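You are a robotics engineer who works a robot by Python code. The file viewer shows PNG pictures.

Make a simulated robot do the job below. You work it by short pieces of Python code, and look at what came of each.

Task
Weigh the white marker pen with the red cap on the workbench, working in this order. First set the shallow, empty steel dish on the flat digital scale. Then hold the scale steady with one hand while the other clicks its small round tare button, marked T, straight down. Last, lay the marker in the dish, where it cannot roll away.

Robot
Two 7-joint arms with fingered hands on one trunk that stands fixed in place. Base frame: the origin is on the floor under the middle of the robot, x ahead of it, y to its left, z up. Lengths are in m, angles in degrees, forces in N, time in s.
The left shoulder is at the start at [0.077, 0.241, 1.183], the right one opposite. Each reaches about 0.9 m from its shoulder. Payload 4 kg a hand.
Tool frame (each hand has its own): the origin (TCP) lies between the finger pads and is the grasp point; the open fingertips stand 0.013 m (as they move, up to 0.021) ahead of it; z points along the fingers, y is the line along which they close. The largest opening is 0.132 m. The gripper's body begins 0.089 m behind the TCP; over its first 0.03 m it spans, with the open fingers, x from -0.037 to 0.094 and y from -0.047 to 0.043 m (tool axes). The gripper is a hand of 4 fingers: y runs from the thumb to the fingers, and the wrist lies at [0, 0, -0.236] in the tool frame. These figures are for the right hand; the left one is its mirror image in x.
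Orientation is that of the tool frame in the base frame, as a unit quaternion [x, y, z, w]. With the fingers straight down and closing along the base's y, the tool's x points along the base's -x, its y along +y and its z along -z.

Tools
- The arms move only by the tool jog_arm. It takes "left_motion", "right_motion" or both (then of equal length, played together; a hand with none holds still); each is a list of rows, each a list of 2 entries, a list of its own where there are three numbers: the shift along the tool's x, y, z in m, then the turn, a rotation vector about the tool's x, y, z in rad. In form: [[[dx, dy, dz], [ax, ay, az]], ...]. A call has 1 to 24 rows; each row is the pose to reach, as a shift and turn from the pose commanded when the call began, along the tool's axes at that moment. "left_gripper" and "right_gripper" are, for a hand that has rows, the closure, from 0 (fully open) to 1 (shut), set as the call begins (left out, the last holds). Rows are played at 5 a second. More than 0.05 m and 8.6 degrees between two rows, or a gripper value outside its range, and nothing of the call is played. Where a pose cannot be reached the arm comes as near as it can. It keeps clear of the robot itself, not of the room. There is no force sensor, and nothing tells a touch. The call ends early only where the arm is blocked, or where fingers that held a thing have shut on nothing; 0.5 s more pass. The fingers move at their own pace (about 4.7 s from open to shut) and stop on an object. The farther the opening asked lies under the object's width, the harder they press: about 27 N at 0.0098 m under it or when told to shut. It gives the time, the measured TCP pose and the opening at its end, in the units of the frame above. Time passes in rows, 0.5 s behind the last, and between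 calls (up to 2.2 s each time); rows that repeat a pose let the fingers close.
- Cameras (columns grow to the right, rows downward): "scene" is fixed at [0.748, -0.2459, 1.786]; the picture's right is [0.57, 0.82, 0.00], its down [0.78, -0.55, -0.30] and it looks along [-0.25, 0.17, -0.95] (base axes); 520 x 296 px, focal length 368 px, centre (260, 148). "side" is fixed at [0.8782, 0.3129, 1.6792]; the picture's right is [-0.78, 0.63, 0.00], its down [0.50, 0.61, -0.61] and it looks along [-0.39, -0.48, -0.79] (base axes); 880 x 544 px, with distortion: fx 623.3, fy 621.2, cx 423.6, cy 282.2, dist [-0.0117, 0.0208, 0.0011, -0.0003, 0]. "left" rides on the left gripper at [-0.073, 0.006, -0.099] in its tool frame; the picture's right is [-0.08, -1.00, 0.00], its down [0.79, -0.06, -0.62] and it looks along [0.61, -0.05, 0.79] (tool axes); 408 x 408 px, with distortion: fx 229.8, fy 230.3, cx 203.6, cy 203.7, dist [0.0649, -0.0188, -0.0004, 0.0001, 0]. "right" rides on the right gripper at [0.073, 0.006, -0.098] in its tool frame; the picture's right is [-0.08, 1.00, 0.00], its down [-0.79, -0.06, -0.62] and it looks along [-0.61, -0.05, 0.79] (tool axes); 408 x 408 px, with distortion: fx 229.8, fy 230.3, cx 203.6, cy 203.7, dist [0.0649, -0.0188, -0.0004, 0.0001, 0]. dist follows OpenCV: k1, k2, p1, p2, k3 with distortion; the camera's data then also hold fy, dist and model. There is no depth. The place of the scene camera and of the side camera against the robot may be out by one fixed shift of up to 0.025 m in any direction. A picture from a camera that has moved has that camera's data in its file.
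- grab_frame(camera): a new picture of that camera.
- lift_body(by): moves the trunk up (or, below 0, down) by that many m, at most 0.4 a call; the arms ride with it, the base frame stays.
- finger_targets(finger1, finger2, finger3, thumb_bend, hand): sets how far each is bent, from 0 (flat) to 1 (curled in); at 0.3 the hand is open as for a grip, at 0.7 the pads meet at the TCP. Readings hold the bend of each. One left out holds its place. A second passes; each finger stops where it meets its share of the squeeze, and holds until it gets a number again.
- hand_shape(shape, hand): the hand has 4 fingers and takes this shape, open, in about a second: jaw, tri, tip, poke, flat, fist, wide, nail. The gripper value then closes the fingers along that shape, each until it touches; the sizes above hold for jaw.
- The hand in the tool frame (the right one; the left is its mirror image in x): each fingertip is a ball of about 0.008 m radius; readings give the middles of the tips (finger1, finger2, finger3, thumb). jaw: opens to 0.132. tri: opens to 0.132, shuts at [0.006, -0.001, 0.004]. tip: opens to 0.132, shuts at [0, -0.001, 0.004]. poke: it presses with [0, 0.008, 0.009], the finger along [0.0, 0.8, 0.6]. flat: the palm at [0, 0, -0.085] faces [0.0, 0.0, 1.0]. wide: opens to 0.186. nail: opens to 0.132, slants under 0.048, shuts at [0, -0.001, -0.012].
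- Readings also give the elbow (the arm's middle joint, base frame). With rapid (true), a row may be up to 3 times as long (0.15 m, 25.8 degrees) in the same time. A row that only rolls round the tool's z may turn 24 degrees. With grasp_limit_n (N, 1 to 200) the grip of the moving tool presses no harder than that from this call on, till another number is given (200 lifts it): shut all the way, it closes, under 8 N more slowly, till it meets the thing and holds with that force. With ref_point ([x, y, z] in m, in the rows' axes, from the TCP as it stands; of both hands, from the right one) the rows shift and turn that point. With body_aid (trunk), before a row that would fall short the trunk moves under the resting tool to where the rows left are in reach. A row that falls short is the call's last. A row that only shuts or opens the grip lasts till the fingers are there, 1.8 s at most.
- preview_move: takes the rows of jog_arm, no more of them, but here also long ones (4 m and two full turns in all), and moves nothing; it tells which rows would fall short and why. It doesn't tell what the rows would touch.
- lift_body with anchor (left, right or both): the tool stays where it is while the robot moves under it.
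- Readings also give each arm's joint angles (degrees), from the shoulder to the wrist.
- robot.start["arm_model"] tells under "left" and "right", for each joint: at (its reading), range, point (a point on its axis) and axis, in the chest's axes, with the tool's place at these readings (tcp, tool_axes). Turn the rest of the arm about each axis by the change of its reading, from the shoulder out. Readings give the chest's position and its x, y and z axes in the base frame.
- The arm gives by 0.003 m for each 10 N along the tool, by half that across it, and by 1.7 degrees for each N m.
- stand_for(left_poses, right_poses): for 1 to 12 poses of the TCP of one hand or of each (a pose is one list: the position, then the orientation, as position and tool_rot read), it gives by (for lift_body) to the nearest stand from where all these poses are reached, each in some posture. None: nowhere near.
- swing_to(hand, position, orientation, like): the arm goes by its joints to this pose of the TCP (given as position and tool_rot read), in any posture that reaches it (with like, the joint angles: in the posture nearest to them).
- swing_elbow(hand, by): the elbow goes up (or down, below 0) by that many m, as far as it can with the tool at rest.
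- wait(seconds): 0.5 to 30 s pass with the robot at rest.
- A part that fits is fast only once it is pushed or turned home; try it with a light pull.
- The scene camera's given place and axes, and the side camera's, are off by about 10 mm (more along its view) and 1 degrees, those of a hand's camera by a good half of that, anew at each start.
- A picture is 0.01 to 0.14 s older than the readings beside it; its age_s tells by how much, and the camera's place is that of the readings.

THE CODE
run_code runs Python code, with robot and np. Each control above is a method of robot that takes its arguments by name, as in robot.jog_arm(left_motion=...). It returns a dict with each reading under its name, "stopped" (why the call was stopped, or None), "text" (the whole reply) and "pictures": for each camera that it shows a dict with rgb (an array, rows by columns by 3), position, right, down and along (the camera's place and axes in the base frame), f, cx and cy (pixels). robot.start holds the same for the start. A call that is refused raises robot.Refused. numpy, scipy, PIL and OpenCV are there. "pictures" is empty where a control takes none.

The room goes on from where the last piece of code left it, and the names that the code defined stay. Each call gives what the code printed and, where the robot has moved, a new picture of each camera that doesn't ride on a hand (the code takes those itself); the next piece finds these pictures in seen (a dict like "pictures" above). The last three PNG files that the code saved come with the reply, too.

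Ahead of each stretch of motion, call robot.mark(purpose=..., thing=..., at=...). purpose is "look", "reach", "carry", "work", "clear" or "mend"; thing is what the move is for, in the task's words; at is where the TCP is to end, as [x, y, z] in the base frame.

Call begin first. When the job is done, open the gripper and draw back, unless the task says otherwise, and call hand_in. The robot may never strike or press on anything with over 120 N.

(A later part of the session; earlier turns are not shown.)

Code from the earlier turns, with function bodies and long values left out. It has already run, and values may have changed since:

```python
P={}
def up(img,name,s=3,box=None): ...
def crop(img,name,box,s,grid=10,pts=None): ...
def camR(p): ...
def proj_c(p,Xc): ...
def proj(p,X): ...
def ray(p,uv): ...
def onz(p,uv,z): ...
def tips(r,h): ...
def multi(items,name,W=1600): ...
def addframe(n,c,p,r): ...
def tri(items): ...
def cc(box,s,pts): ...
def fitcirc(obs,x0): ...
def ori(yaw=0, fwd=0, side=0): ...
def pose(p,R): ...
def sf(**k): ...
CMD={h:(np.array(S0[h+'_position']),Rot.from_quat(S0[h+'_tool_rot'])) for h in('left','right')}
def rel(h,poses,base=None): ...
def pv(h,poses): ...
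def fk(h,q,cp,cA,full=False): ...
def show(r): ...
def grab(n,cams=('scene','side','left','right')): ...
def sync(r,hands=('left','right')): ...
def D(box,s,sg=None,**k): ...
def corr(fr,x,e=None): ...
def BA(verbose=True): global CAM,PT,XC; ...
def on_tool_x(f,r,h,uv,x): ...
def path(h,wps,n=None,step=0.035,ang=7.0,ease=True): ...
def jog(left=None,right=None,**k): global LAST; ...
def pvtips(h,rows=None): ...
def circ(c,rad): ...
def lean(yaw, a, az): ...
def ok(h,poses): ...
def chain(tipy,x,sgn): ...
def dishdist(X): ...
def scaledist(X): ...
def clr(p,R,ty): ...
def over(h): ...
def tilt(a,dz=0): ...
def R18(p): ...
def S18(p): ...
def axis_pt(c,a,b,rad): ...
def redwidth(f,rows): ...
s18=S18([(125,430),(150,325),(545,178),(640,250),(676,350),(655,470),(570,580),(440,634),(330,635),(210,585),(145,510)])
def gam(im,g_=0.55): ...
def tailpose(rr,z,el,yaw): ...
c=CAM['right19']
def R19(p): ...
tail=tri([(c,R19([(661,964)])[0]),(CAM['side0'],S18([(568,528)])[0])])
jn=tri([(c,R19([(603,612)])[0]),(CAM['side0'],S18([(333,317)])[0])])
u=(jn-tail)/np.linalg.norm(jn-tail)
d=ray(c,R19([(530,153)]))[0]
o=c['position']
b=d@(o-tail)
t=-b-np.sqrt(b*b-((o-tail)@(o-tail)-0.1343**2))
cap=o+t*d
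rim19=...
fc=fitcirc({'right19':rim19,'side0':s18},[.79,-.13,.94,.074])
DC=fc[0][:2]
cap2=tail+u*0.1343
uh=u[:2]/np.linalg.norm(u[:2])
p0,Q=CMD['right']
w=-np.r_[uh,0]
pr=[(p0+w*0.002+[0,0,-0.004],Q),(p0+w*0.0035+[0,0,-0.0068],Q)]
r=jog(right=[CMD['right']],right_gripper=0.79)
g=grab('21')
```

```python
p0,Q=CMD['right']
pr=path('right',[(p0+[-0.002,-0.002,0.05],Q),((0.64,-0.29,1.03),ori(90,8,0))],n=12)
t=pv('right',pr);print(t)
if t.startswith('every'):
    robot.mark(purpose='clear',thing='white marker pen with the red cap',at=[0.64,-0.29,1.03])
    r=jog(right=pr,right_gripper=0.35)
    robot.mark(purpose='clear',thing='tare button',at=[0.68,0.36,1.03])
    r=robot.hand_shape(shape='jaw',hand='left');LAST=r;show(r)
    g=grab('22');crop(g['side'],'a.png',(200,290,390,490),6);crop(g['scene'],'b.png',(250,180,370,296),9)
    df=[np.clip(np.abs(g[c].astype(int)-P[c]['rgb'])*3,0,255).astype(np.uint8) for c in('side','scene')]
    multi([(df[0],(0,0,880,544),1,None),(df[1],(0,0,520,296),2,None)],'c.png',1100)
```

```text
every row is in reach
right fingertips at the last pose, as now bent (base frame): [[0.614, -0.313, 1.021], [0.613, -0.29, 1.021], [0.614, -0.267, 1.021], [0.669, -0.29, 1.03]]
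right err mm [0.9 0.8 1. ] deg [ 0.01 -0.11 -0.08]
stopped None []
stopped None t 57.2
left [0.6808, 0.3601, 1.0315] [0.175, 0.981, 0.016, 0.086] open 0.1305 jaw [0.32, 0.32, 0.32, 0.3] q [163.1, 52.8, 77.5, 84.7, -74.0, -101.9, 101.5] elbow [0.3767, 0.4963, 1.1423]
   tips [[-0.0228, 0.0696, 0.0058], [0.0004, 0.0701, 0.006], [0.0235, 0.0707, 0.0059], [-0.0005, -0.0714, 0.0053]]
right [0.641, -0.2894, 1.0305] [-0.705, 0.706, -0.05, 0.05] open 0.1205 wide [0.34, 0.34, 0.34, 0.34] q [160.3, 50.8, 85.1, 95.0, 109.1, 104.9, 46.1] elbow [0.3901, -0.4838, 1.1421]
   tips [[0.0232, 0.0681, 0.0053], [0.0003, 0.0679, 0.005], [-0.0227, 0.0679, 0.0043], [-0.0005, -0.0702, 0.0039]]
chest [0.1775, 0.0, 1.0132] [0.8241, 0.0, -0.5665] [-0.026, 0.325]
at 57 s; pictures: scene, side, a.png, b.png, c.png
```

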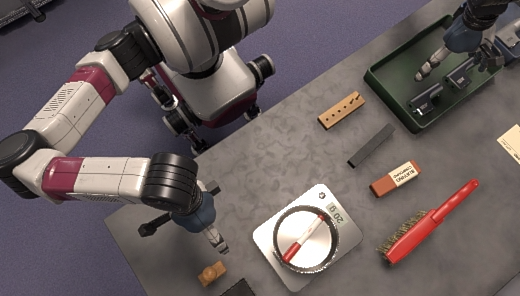

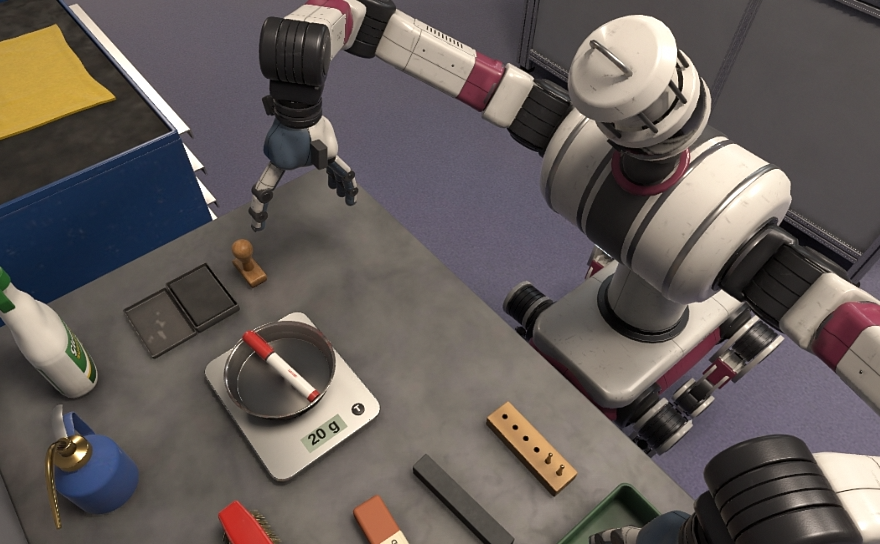

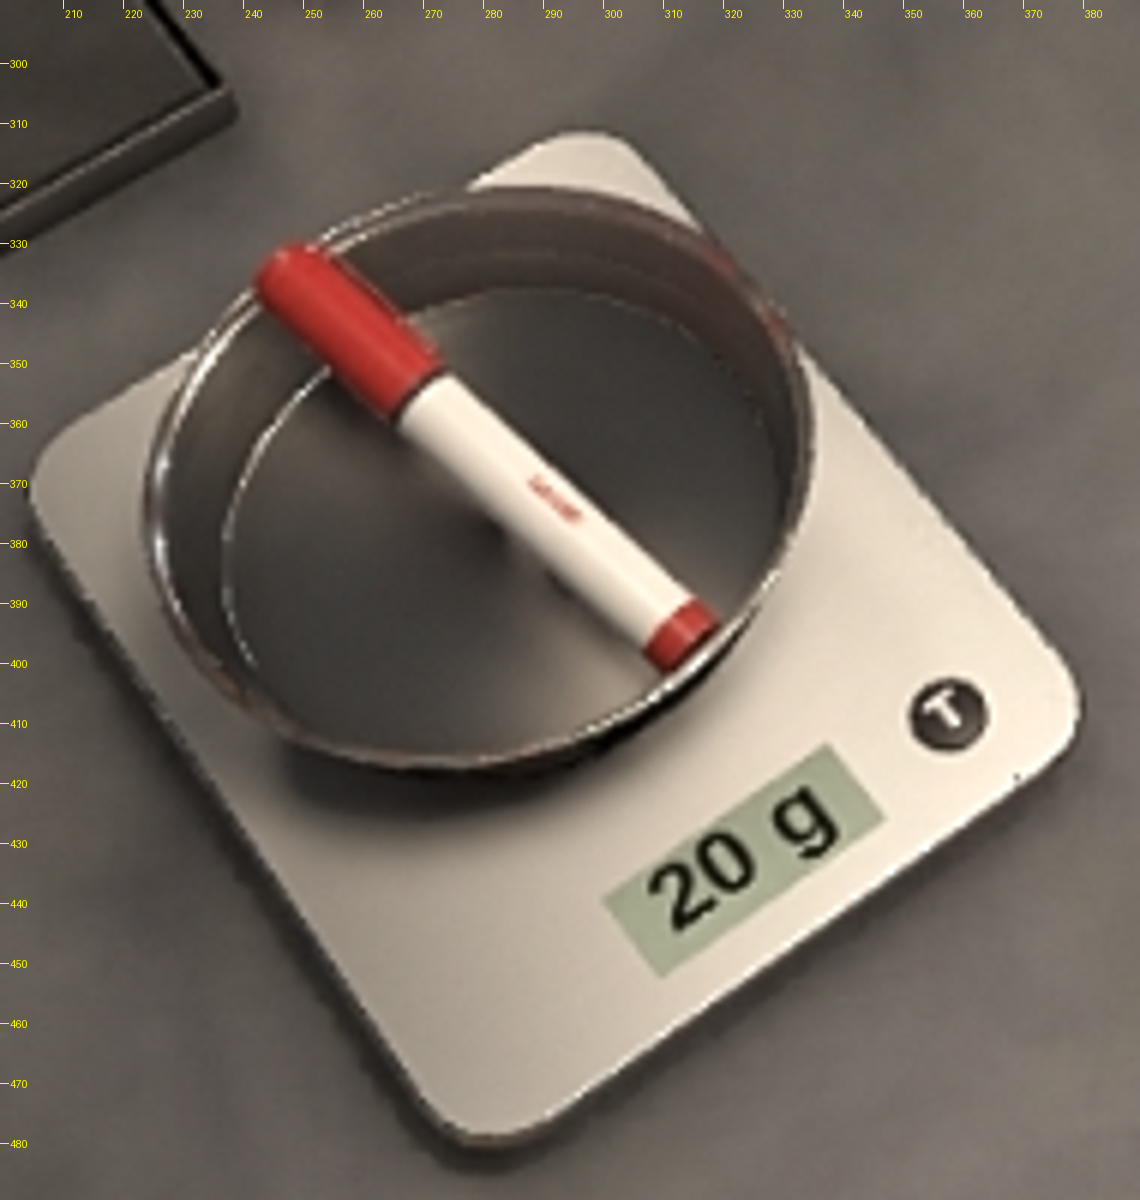

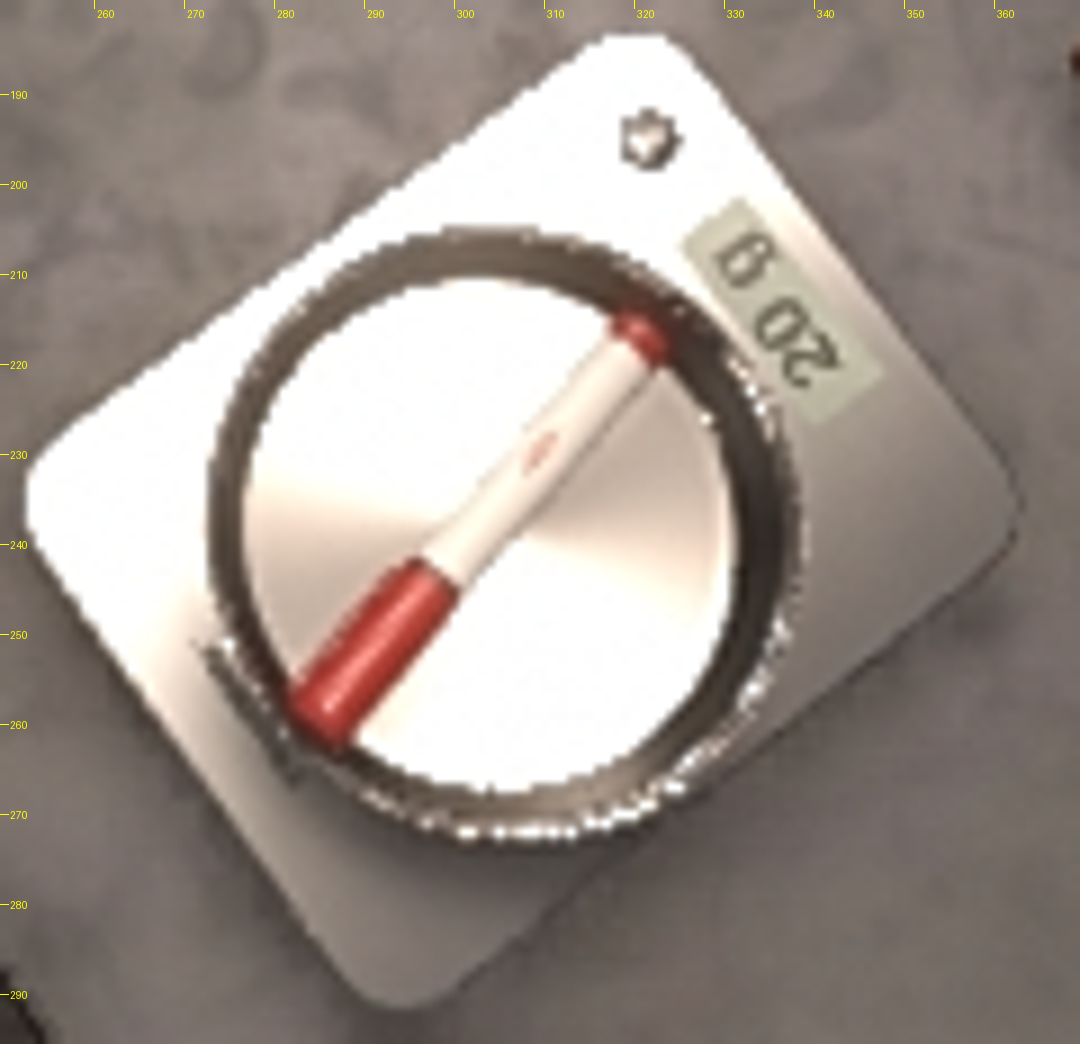

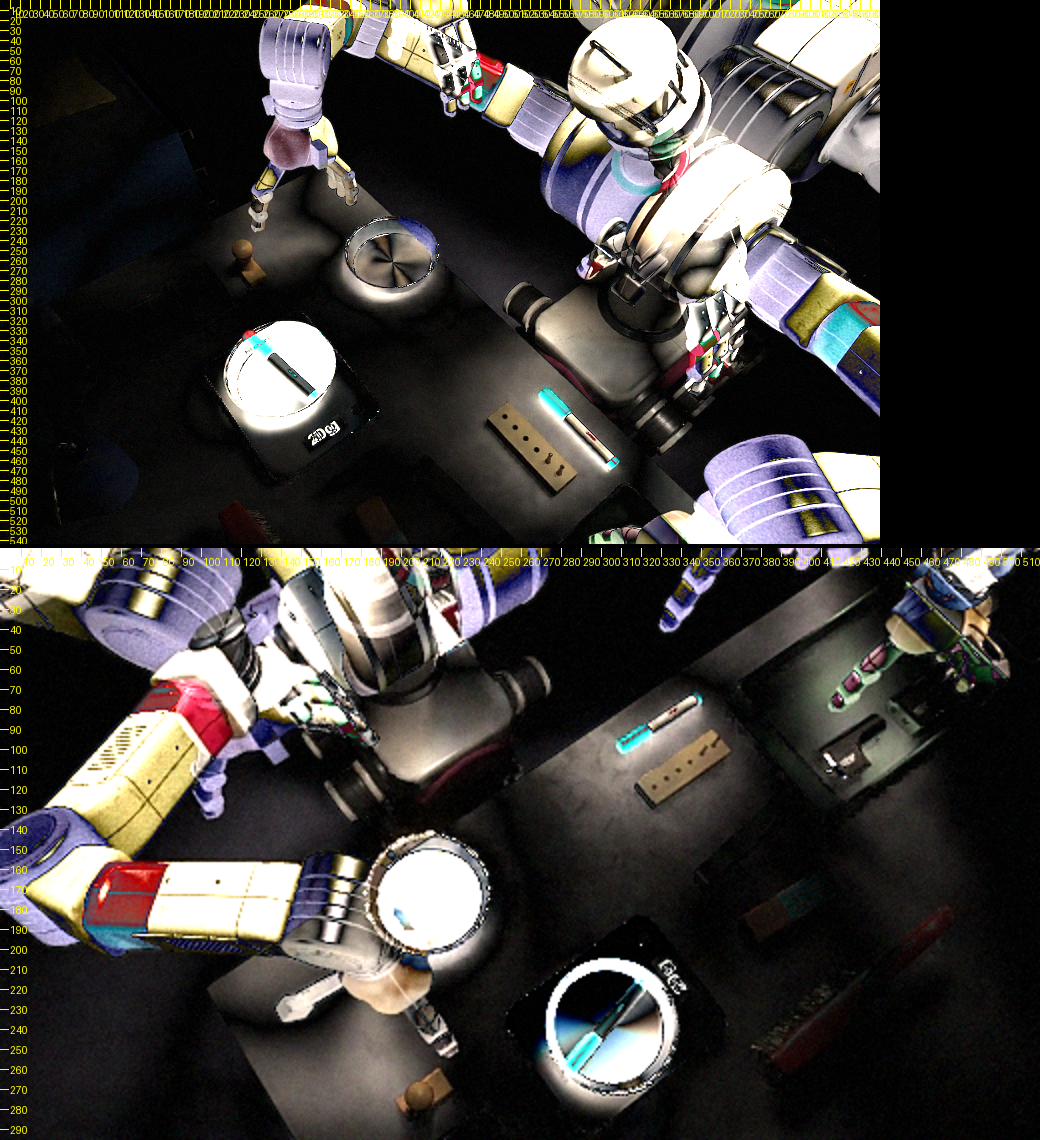

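```python
c=CAM['right21']
def S6_(p): return cc((200,290),6,[p])[0]
def C9(p): return cc((250,180),9,[p])[0]
cap=tri([(c,R19([(530,145)])[0]),(CAM['side0'],S6_((281,268))),(CAM['scene0'],C9((312,726)))])
jn=tri([(c,R19([(604,612)])[0]),(CAM['side0'],S6_((420,397))),(CAM['scene0'],C9((440,575)))])
band=tri([(c,R19([(660,950)])[0]),(CAM['side0'],S6_((672,627))),(CAM['scene0'],C9((633,348)))])
u=(band-cap)/np.linalg.norm(band-cap)
for n,X in(('cap',cap),('jn',jn),('band',band),('mid',cap+u*0.067),('tail',cap+u*0.134)): print(n,X.round(4),np.linalg.norm(X[:2]-DC).round(4))
g22=g
r=robot.wait(seconds=2);LAST=r;g=grab('23')
multi([(g22['side'],(200,290,390,490),4,None),(g['side'],(200,290,390,490),4,None)],'a.png')
crop(g['right'],'b.png',(0,130,220,330),5)
```

```text
cap [ 0.8004 -0.2019  0.949 ] 0.0696
jn [ 0.7912 -0.1551  0.9424] 0.0221
band [ 0.7756 -0.0786  0.9258] 0.0563
mid [ 0.7874 -0.1373  0.9368] 0.0047
tail [ 0.7744 -0.0727  0.9247] 0.0623
at 59 s; pictures: scene, side, a.png, b.png
```

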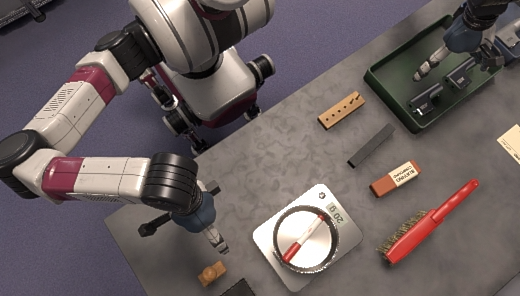

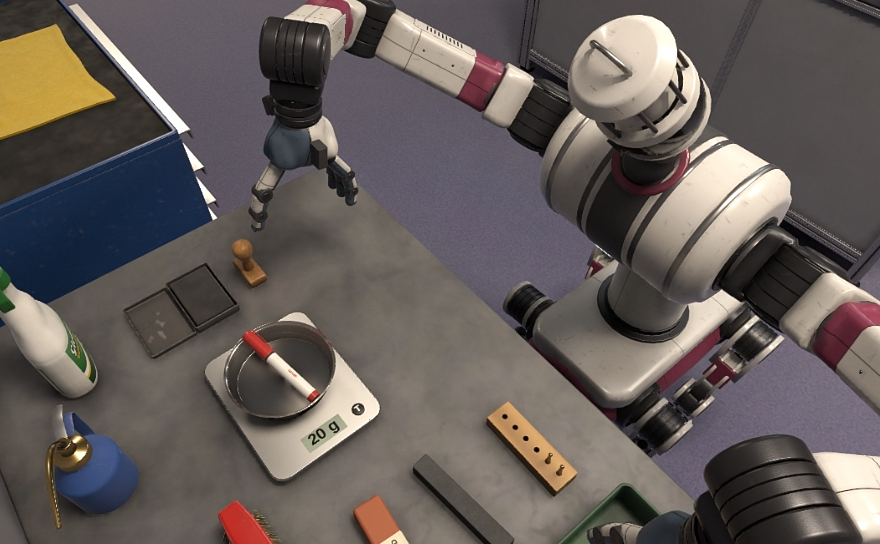

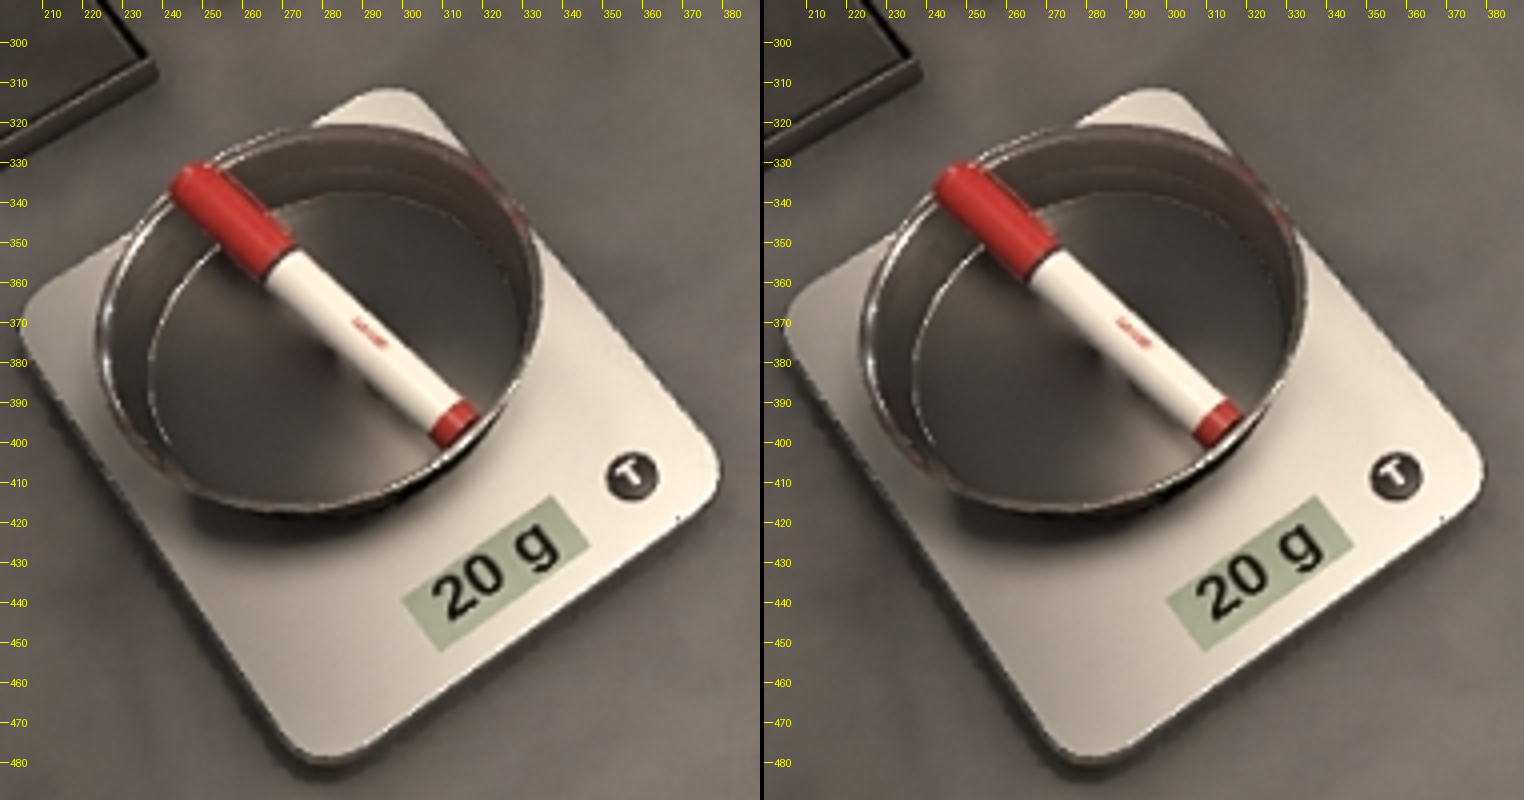

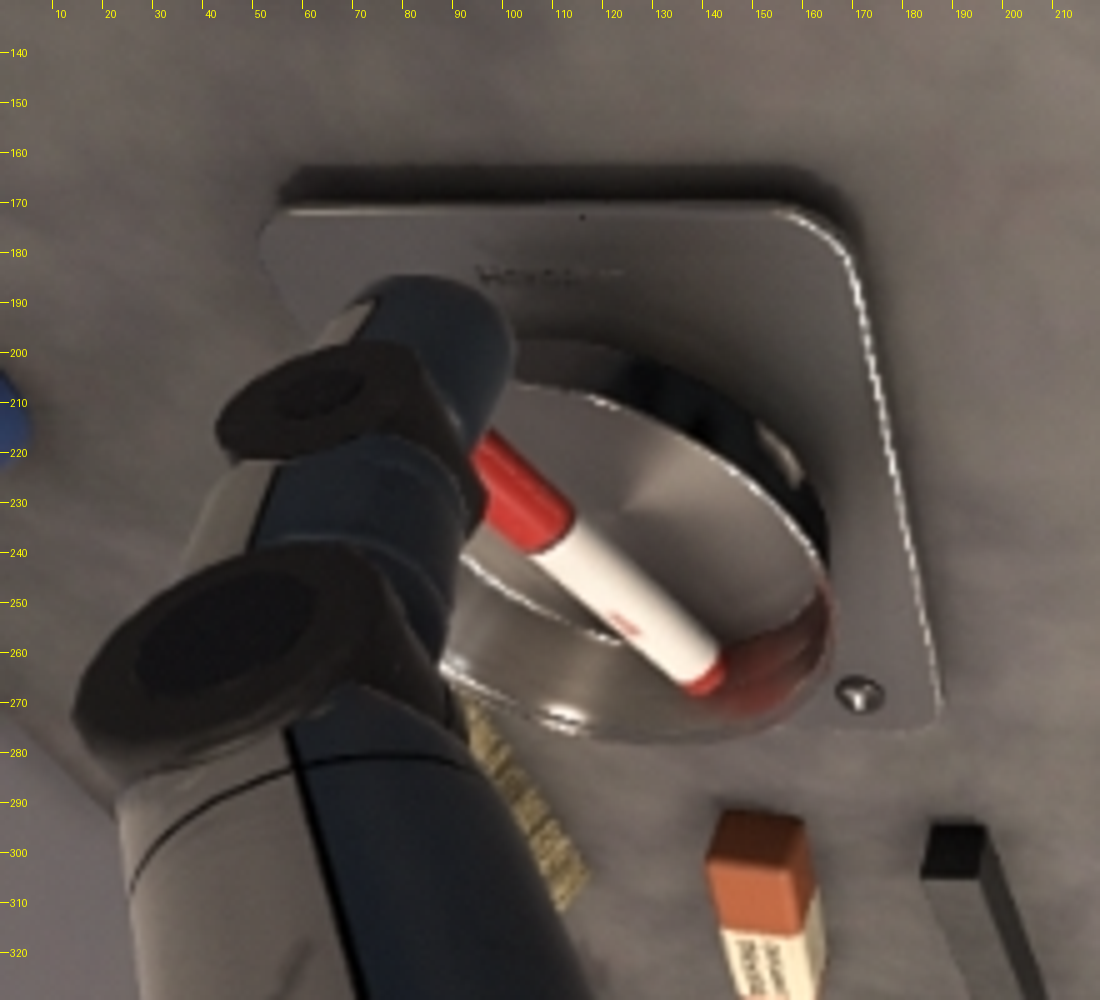

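Request:
hand_in()

```text
Handed in.
```

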